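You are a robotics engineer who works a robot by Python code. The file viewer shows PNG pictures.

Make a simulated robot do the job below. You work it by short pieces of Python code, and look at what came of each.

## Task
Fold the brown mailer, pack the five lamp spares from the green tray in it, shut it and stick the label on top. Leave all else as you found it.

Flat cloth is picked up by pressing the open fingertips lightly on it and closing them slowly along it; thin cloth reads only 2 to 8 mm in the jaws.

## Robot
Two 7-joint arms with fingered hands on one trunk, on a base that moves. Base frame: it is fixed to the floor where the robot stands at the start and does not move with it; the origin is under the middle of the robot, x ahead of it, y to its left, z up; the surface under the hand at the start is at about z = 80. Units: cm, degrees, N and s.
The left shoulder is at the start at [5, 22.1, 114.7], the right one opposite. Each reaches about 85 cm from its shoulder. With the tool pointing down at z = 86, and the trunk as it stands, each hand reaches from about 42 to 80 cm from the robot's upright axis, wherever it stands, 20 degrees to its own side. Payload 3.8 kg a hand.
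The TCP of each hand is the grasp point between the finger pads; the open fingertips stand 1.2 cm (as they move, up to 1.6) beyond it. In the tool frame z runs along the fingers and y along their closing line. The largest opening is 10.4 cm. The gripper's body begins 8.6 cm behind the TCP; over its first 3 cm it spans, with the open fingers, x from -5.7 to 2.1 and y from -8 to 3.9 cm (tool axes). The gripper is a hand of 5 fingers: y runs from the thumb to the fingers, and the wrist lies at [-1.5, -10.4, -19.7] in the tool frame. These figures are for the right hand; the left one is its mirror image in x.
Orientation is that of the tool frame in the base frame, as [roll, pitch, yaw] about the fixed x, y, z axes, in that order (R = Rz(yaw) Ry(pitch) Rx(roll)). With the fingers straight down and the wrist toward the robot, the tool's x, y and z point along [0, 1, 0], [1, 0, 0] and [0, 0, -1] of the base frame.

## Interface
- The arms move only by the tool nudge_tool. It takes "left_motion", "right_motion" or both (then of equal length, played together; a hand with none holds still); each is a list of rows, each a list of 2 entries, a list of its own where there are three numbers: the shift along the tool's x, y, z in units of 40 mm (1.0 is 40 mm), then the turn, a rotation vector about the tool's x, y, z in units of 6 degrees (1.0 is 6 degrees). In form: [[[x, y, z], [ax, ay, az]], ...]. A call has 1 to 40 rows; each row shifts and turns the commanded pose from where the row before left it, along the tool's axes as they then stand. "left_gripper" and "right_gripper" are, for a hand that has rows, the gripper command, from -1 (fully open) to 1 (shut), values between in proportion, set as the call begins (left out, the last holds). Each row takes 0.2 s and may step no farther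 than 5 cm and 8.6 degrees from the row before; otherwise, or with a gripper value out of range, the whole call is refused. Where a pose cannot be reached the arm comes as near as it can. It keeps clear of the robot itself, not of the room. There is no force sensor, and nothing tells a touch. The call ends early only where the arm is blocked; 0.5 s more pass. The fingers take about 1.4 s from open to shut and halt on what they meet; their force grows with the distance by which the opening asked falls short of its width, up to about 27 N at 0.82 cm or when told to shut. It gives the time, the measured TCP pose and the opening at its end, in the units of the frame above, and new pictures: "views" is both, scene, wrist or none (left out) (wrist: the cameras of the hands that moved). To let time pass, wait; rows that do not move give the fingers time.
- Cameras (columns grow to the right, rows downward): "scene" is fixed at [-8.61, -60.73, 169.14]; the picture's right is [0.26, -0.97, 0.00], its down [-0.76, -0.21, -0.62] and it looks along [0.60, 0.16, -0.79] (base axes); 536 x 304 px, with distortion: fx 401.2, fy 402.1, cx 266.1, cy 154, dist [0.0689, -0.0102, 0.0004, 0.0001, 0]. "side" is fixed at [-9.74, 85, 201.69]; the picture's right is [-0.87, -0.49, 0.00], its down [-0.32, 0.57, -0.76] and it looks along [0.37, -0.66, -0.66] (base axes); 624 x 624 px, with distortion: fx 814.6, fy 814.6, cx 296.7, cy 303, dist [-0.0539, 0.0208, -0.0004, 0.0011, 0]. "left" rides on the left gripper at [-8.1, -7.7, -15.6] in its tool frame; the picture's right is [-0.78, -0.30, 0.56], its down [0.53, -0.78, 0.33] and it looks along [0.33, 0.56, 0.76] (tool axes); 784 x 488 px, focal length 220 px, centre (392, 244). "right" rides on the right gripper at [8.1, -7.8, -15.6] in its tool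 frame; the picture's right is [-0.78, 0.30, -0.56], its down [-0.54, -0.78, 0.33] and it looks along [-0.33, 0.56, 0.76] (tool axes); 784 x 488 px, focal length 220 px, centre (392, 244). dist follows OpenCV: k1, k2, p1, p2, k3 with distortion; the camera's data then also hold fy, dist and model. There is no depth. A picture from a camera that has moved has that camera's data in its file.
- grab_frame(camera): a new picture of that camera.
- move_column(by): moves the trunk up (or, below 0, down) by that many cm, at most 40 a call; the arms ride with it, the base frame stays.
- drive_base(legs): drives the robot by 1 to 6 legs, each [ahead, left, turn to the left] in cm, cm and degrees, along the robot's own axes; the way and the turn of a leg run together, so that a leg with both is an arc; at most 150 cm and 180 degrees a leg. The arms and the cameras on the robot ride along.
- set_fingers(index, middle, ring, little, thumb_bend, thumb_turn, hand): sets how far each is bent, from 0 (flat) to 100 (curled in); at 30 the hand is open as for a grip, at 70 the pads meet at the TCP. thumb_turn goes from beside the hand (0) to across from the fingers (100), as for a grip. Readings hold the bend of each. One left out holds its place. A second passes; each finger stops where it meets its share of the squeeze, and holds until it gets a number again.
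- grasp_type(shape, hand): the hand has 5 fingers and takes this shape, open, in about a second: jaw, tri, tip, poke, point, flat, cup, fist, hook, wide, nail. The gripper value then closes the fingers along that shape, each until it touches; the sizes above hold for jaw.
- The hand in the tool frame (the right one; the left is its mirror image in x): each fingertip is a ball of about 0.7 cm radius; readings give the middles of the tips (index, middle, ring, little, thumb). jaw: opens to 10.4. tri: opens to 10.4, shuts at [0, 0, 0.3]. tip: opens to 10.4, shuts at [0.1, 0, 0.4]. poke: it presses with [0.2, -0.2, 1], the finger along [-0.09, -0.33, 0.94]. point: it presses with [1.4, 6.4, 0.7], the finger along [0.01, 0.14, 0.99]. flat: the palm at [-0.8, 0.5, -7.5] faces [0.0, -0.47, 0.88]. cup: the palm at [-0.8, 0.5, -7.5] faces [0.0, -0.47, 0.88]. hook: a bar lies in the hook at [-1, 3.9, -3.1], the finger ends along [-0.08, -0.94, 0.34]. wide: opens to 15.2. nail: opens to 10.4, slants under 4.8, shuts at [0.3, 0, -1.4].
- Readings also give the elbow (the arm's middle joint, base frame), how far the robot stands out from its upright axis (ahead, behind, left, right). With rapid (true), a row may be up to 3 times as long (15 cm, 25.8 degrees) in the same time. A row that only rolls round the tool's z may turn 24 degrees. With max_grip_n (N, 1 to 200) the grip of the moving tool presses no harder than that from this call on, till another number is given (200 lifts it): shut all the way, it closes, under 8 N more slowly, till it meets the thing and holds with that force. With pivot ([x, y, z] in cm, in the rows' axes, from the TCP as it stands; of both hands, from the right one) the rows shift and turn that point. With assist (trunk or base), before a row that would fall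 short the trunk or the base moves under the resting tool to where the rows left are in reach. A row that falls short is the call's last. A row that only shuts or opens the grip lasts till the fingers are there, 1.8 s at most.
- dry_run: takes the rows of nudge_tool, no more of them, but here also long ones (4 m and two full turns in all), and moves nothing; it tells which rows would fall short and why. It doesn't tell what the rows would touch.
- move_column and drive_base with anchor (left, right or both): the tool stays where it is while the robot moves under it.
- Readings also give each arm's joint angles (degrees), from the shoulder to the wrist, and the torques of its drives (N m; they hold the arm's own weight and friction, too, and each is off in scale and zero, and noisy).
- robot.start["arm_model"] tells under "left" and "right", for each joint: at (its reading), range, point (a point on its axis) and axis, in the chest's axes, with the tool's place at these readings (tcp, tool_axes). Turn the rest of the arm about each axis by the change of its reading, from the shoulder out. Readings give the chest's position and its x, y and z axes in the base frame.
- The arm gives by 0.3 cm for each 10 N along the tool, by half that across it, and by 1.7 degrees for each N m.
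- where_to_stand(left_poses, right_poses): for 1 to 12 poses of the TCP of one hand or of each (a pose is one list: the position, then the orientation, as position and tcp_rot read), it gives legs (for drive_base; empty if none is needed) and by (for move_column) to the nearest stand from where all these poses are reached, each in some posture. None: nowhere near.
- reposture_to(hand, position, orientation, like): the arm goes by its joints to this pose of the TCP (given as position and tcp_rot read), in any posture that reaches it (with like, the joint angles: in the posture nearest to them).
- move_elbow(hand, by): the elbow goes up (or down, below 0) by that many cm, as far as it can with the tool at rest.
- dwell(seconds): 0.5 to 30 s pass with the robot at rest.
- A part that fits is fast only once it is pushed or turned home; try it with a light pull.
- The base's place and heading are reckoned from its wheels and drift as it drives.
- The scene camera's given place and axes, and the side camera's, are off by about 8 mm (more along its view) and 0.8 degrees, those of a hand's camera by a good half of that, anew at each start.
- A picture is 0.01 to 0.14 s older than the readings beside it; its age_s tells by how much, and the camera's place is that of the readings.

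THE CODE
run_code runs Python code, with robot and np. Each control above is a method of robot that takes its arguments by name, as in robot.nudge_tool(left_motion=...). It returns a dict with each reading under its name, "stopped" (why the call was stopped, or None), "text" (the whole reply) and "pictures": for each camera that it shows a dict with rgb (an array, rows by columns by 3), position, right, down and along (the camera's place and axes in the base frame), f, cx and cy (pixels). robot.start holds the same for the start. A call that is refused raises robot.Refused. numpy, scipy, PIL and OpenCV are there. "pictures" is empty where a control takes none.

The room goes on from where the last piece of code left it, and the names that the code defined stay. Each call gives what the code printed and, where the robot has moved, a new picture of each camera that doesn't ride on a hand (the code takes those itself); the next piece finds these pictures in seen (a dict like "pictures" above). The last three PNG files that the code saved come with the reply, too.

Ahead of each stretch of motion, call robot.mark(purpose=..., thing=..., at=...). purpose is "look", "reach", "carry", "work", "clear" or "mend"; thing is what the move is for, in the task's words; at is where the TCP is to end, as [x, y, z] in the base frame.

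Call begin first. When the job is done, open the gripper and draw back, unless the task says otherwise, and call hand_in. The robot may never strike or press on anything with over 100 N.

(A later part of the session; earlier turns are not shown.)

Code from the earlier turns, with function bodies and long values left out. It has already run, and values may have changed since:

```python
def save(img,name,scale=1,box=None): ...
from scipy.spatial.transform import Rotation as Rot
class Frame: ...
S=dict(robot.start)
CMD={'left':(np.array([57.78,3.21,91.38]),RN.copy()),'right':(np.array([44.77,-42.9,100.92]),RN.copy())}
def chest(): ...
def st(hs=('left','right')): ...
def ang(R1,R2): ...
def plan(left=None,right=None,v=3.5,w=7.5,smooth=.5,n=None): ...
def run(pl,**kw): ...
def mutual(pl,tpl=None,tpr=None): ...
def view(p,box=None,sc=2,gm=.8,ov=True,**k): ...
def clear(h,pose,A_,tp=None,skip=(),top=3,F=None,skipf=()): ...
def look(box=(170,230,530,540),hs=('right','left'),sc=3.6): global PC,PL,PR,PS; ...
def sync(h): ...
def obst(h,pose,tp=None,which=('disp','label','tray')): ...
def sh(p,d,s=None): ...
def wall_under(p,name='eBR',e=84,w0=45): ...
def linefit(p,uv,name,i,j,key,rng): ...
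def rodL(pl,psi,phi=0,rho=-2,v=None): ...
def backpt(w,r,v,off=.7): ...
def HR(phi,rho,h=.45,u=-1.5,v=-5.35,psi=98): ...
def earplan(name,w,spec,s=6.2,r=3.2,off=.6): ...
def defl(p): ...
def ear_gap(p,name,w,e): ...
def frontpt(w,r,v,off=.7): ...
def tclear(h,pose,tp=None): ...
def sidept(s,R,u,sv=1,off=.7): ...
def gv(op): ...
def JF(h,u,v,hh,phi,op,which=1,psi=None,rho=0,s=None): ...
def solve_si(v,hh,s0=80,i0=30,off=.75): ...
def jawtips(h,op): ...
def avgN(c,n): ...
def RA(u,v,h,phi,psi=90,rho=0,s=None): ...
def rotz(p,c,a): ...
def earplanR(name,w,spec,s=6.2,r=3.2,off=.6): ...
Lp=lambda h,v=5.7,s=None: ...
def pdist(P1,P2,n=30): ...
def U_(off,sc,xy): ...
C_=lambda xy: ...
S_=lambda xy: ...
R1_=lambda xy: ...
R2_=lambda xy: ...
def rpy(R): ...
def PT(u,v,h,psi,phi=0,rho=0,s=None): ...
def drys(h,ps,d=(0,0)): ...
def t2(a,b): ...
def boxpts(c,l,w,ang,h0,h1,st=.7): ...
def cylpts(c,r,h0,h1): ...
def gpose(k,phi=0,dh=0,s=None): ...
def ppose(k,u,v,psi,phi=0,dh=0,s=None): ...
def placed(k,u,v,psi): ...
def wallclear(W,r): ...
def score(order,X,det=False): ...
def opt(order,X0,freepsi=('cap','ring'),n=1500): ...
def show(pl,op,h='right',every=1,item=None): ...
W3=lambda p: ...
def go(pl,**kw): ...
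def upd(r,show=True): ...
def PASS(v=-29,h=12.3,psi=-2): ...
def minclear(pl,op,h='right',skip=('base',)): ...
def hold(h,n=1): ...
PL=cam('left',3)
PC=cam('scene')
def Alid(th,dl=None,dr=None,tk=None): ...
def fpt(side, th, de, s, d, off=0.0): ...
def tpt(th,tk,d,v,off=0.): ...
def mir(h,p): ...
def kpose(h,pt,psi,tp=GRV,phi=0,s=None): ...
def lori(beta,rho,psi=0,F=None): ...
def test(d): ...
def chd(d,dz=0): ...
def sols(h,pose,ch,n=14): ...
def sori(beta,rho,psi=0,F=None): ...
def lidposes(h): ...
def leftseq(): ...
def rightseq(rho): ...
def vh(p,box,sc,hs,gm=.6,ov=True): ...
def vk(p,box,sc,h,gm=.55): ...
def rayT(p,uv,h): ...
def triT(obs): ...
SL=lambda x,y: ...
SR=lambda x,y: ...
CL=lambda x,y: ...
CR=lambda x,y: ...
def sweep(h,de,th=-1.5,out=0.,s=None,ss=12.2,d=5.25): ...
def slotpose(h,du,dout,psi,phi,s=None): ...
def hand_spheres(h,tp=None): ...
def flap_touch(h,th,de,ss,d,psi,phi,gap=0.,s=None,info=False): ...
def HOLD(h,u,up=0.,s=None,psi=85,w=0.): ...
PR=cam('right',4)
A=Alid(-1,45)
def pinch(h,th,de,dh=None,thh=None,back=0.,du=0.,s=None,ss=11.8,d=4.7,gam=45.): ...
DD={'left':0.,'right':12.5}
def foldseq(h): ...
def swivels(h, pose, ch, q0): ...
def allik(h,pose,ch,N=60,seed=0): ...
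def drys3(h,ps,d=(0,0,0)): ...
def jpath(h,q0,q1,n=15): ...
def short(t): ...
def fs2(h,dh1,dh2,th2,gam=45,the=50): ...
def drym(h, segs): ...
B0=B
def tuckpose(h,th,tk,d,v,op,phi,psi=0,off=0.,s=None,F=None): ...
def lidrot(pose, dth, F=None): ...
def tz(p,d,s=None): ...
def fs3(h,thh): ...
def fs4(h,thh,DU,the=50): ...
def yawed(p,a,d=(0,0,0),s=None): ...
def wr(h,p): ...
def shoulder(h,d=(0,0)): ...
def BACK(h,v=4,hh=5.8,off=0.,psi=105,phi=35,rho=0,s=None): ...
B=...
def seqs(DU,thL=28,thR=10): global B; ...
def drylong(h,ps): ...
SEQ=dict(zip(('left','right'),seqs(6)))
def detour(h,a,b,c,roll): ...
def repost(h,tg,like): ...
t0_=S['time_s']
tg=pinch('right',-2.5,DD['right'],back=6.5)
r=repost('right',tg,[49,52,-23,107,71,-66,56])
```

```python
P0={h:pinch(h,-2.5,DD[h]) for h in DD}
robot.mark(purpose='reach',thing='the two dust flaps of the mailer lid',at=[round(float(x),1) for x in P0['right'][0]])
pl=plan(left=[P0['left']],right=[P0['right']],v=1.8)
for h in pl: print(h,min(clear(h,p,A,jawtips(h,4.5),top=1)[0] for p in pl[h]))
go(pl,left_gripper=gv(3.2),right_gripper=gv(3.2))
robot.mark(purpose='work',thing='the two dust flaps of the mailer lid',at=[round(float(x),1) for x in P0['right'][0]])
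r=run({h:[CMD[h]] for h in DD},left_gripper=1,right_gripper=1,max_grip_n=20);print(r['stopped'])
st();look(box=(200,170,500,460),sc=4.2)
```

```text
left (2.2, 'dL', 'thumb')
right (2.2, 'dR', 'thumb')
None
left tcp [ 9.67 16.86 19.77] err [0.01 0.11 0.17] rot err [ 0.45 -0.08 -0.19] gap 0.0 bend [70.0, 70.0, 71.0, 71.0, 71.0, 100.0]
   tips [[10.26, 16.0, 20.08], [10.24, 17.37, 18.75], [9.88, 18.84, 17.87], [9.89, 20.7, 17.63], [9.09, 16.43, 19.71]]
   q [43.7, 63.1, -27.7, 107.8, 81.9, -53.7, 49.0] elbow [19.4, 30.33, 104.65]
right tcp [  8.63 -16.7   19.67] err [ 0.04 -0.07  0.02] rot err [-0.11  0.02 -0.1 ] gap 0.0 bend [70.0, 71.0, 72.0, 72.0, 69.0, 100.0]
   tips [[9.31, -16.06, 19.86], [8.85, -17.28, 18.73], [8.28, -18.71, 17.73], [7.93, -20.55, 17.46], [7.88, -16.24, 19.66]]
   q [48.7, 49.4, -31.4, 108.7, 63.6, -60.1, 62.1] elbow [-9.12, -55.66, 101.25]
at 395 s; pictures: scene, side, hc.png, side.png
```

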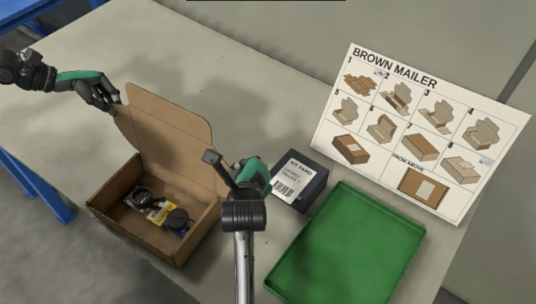

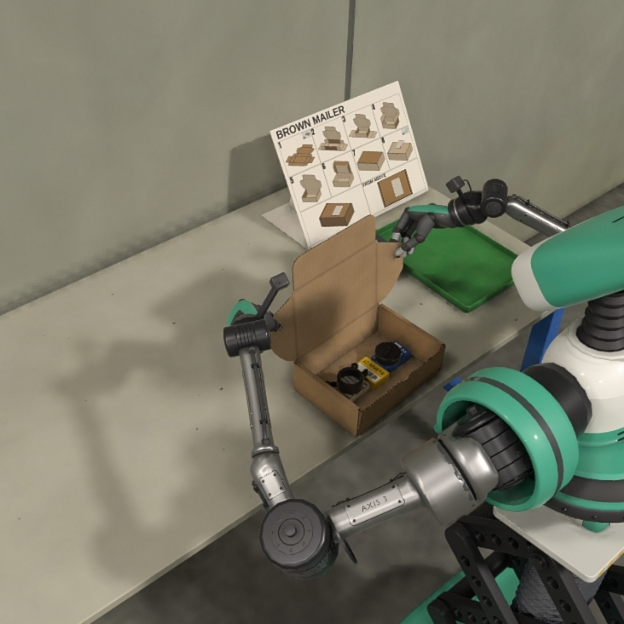

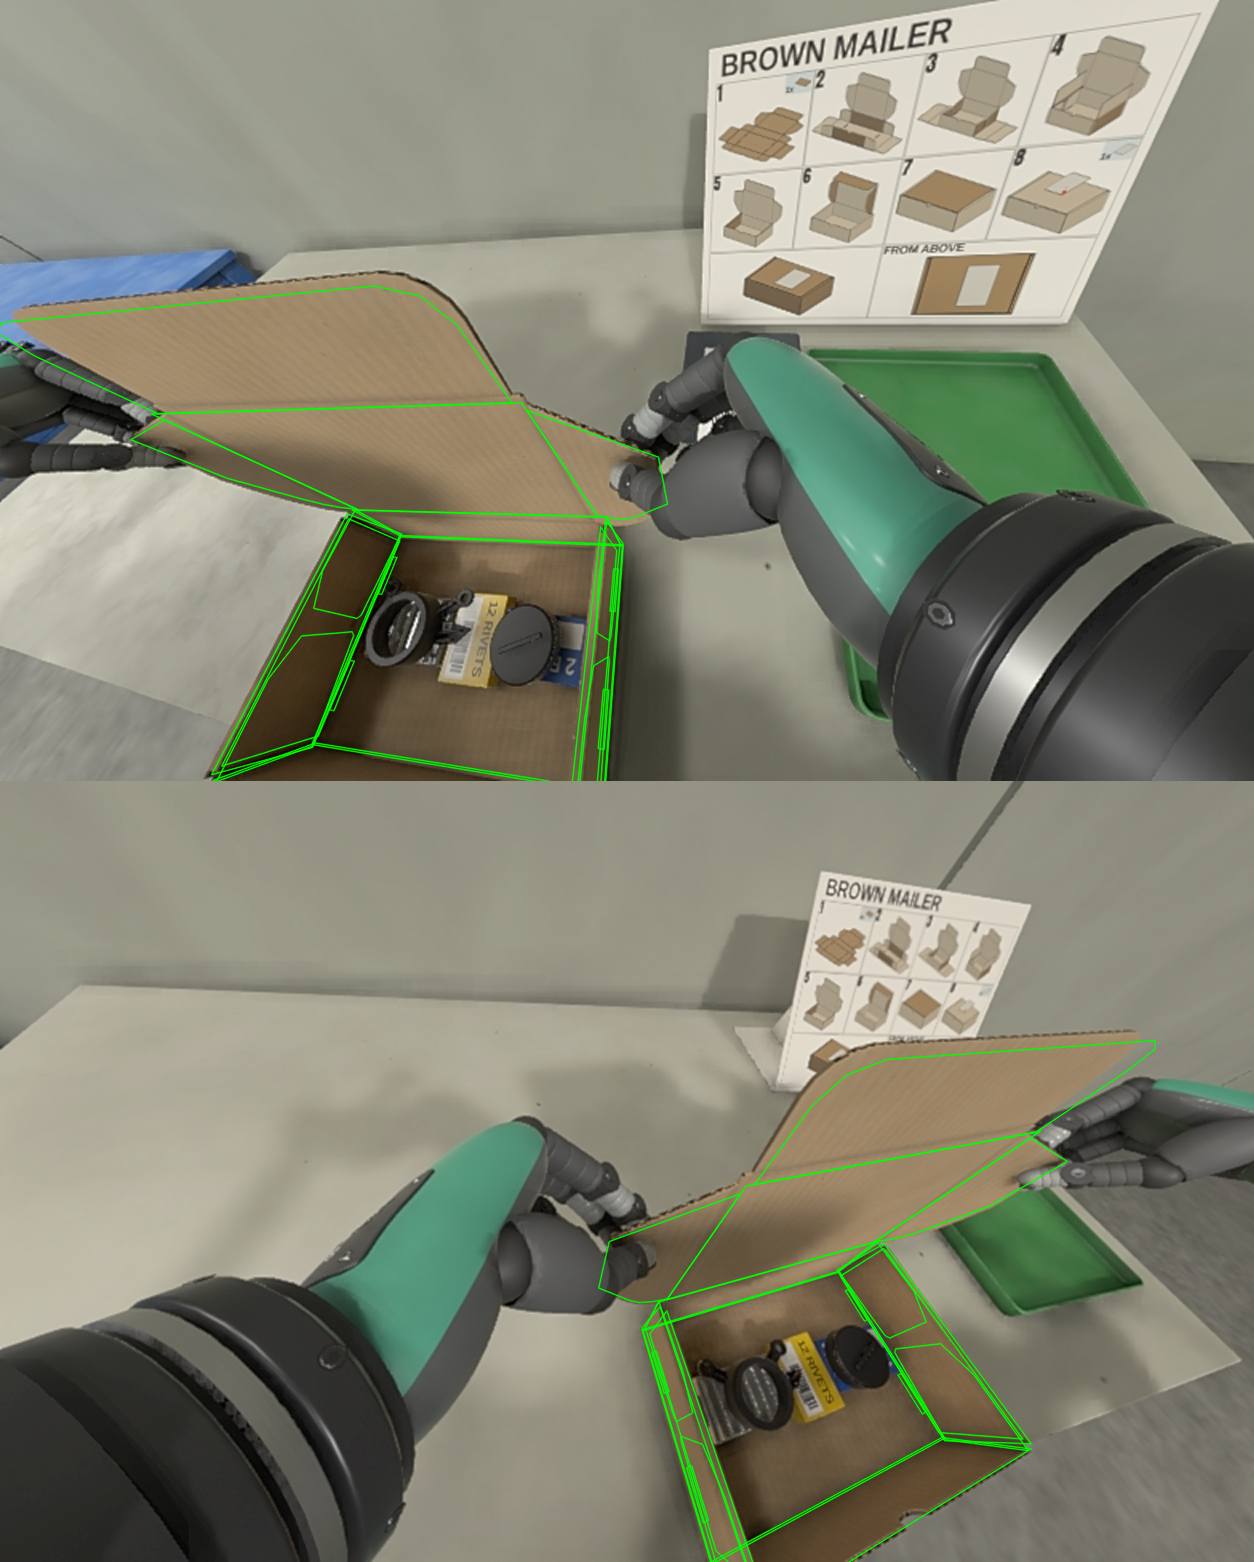

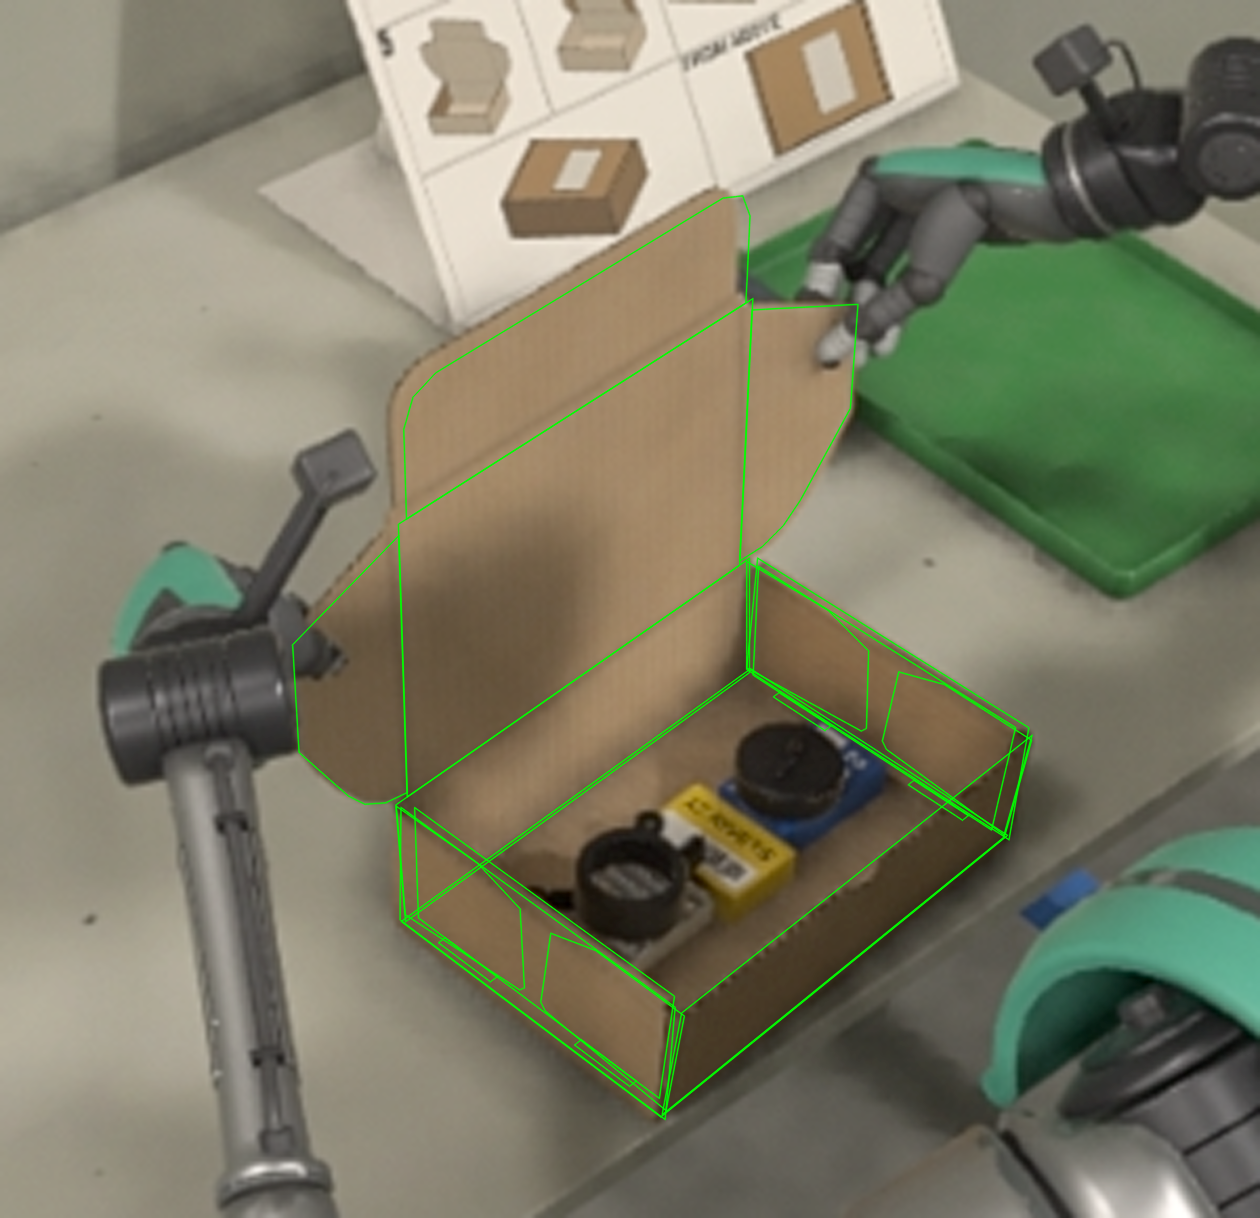

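```python
DU=6
FS={h:fs4(h,{'left':28,'right':10}[h],DU) for h in DD}
robot.mark(purpose='work',thing='the two dust flaps of the mailer lid',at=[round(float(x),1) for x in FS['right'][2][0]])
pl=plan(left=FS['left'][1:3],right=FS['right'][1:3],v=.8,w=4.5)
print(len(pl['left']),mutual(pl,'shut','shut'))
r=go(pl);print(r['stopped'])
B=Frame(*B0.w((DU*.5,0,0))[:2],B0.yaw);A=Alid(-2.5,45,45)
st();look(box=(200,170,500,460),sc=4.2)
```

```text
12 (22.1, 11, 'cam', 'cam')
None
left tcp [ 6.22 15.51 20.02] err [0.05 0.21 0.27] rot err [ 0.49 -0.04 -0.22] gap 0.0 bend [70.0, 70.0, 72.0, 72.0, 71.0, 100.0]
   tips [[6.9, 15.71, 19.82], [6.25, 16.31, 19.02], [4.85, 17.01, 18.24], [3.64, 18.46, 17.99], [6.0, 14.91, 19.85]]
   q [46.4, 53.4, -35.8, 127.9, 25.7, -84.9, 114.1] elbow [20.78, 26.78, 101.39]
right tcp [  6.02 -15.33  19.94] err [-0.15 -0.03  0.19] rot err [ 0.05 -0.08  0.18] gap 0.03 bend [71.0, 71.0, 71.0, 72.0, 69.0, 100.0]
   tips [[6.58, -15.36, 19.85], [5.9, -15.98, 19.02], [4.72, -16.92, 18.01], [3.37, -18.26, 17.81], [5.68, -14.61, 19.91]]
   q [50.5, 40.8, -38.9, 119.9, 24.4, -82.1, 104.6] elbow [-5.83, -53.55, 99.44]
at 398 s; pictures: scene, side, hc.png, side.png
```

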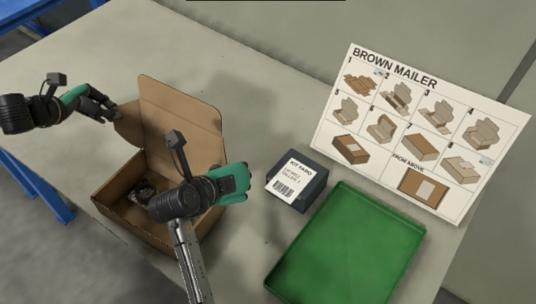

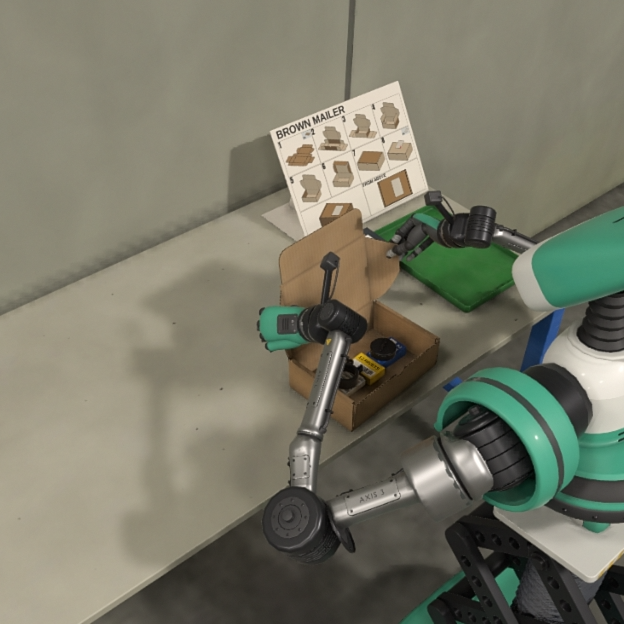

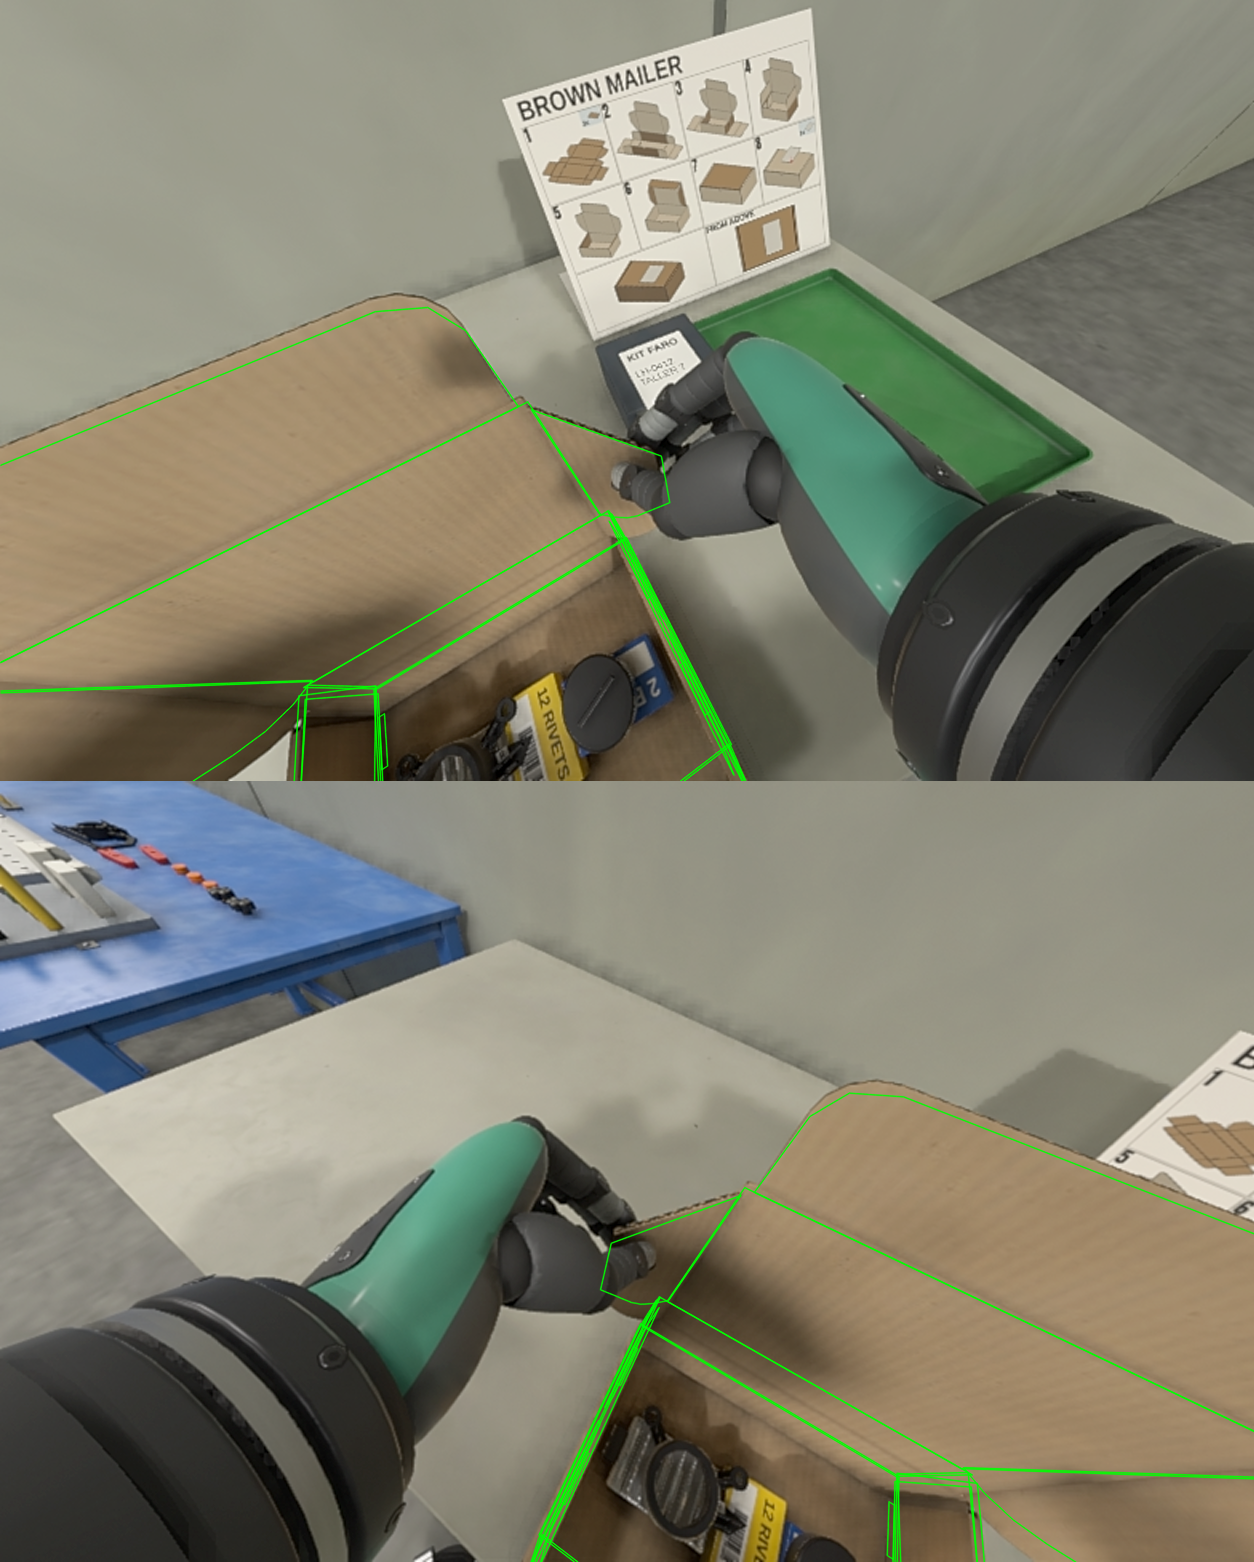

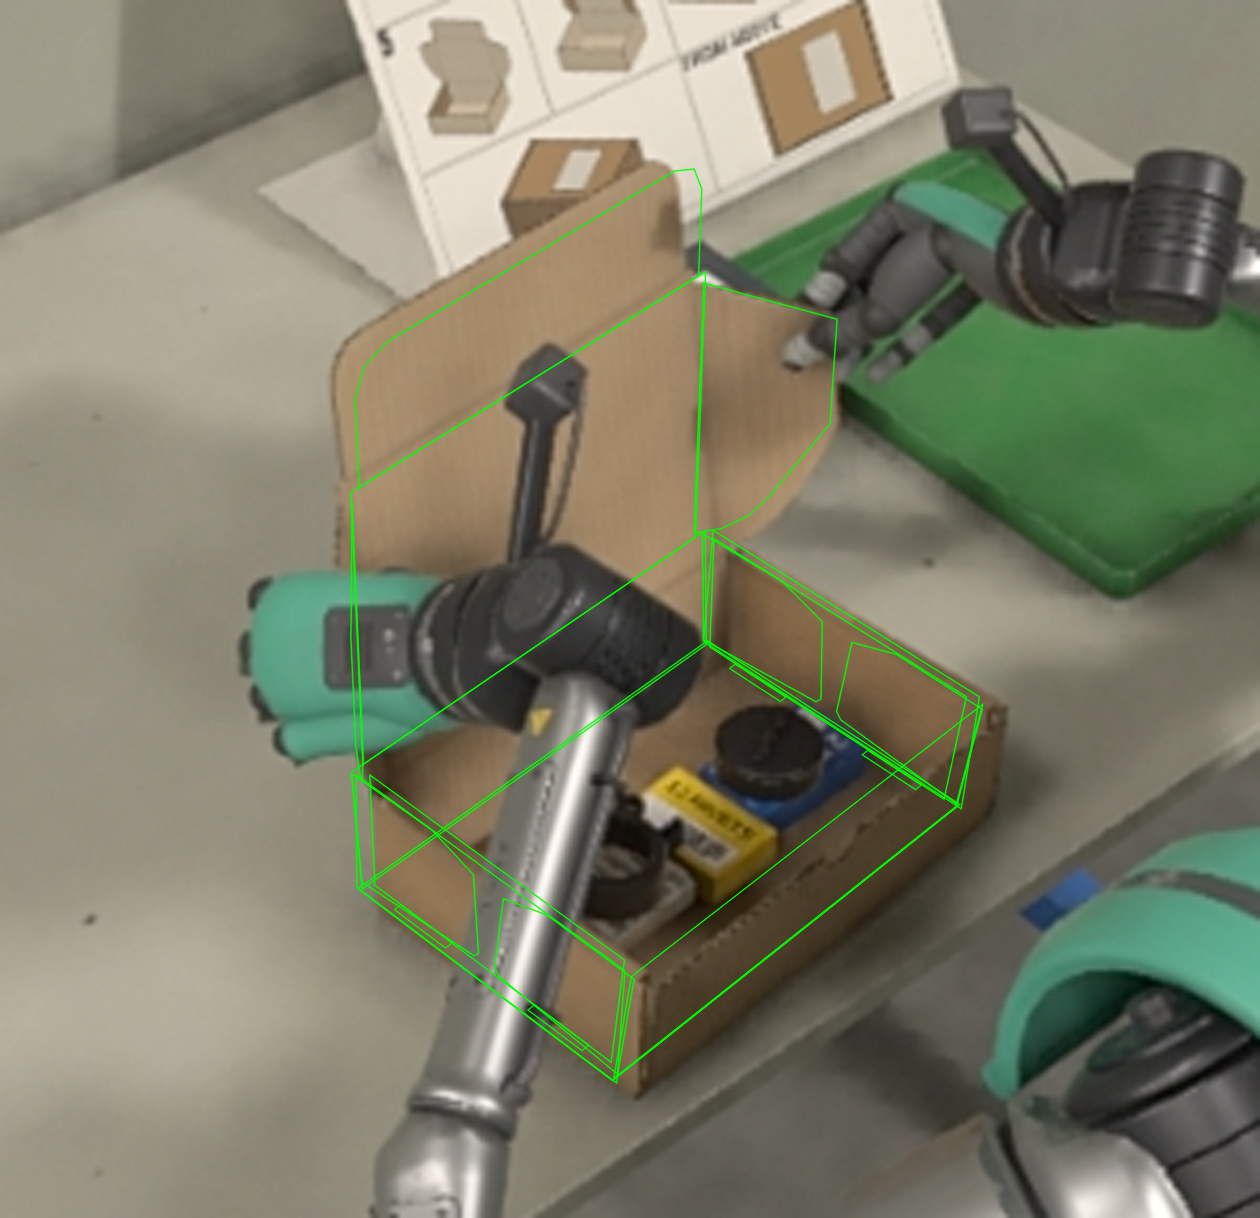

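```python
robot.mark(purpose='work',thing='the two dust flaps of the mailer lid',at=[round(float(x),1) for x in FS['right'][4][0]])
pl=plan(left=FS['left'][3:5],right=FS['right'][3:5],v=.7,w=3.)
print(len(pl['left']),mutual(pl,'shut','shut'))
r=go(pl);print(r['stopped'])
B=Frame(*B0.w((DU-1.5,0,0))[:2],B0.yaw);A=Alid(-9,99,99)
st();look(box=(200,170,500,460),sc=4.2)
```

```text
10 (4.3, 9, 'wrist', 'wrist')
None
left tcp [ 6.17 11.6  20.17] err [-0.13  0.44  0.36] rot err [ 0.53 -0.01  0.98] gap 0.0 bend [69.0, 71.0, 72.0, 72.0, 71.0, 100.0]
   tips [[6.9, 12.17, 20.08], [5.85, 12.19, 19.18], [4.24, 12.32, 18.46], [2.61, 13.27, 18.17], [6.24, 10.96, 20.1]]
   q [57.9, 31.3, -49.3, 116.6, 5.0, -112.3, 128.5] elbow [24.74, 15.48, 99.38]
right tcp [  6.26 -11.61  19.85] err [-0.03 -0.45  0.04] rot err [-0.01 -0.14 -1.06] gap 0.0 bend [68.0, 72.0, 72.0, 72.0, 69.0, 99.0]
   tips [[7.6, -11.78, 20.41], [5.78, -12.03, 19.01], [4.27, -12.1, 18.2], [2.64, -13.23, 17.76], [6.51, -10.63, 20.1]]
   q [58.1, 21.6, -49.9, 109.9, 1.9, -105.7, 121.9] elbow [2.36, -46.94, 98.75]
at 400 s; pictures: scene, side, hc.png, side.png
```

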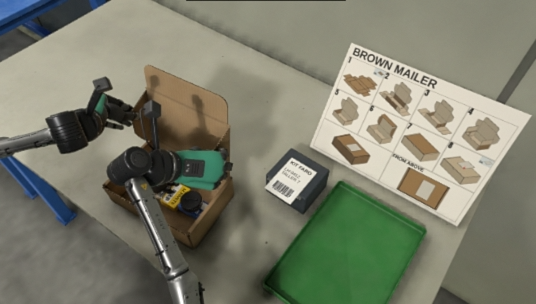

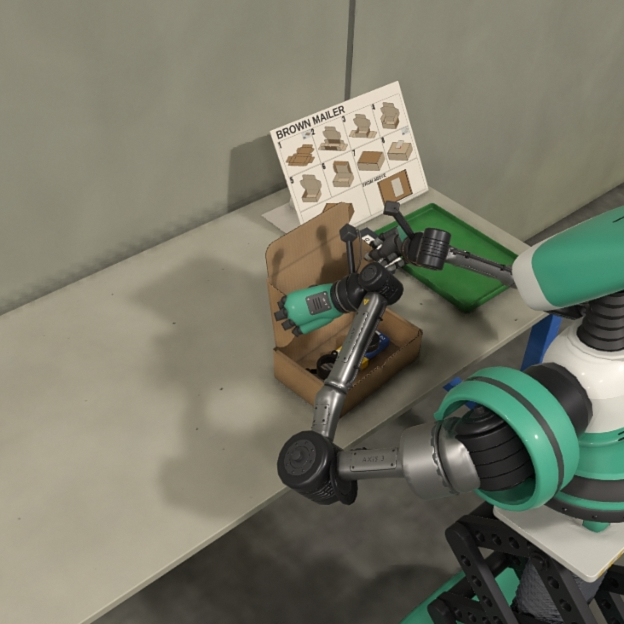

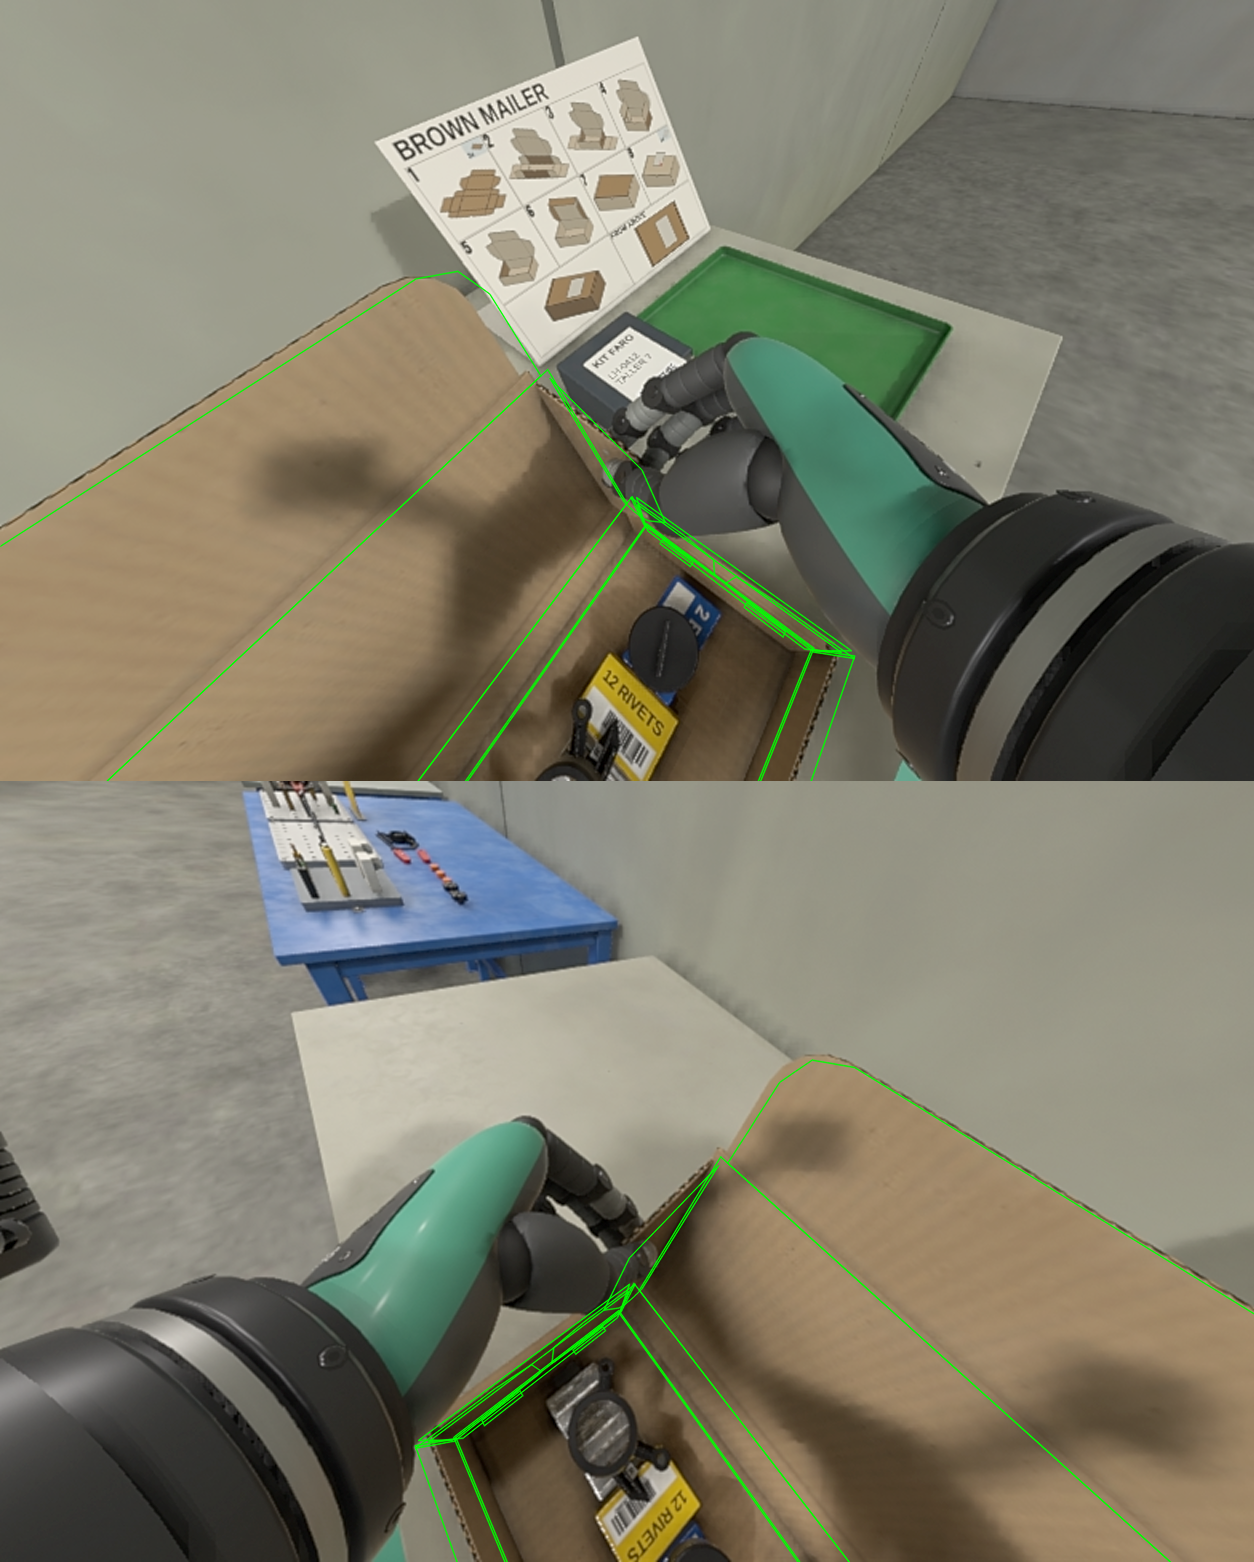

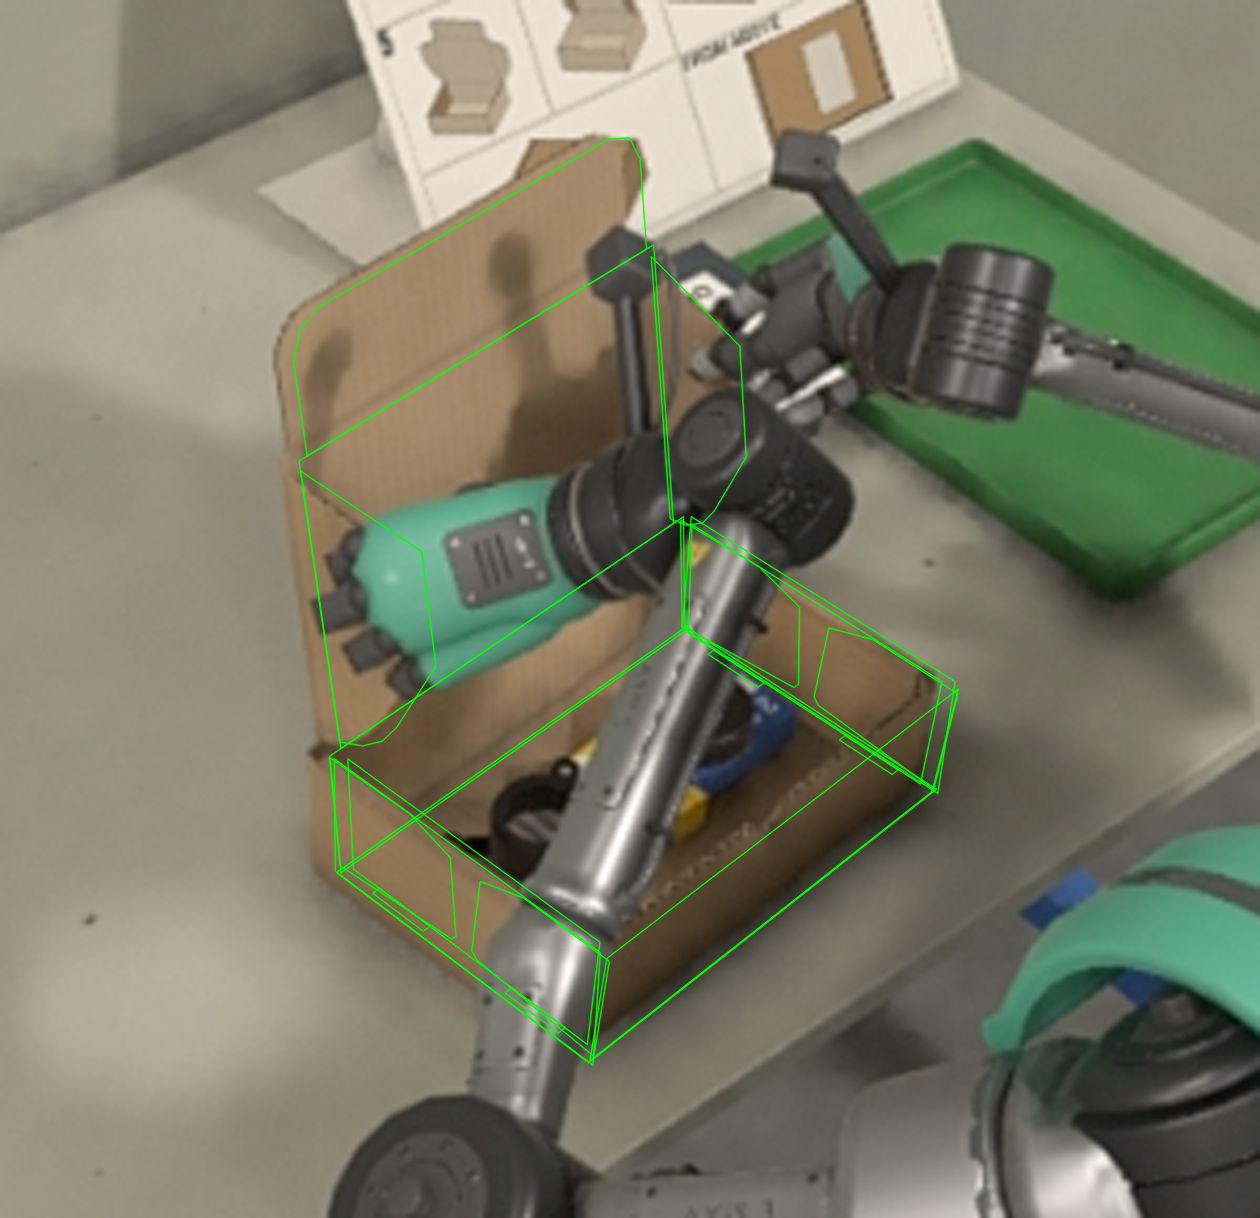

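```python
save(view(PR,(300,200,560,488),sc=4.6,ov=False),'a.png')
save(view(PL,(230,200,490,488),sc=4.6,ov=False),'b.png')
save(view(PC,(90,50,260,260),sc=6,ov=False),'c.png')
```

```text
at 400 s; pictures: a.png, b.png, c.png
```

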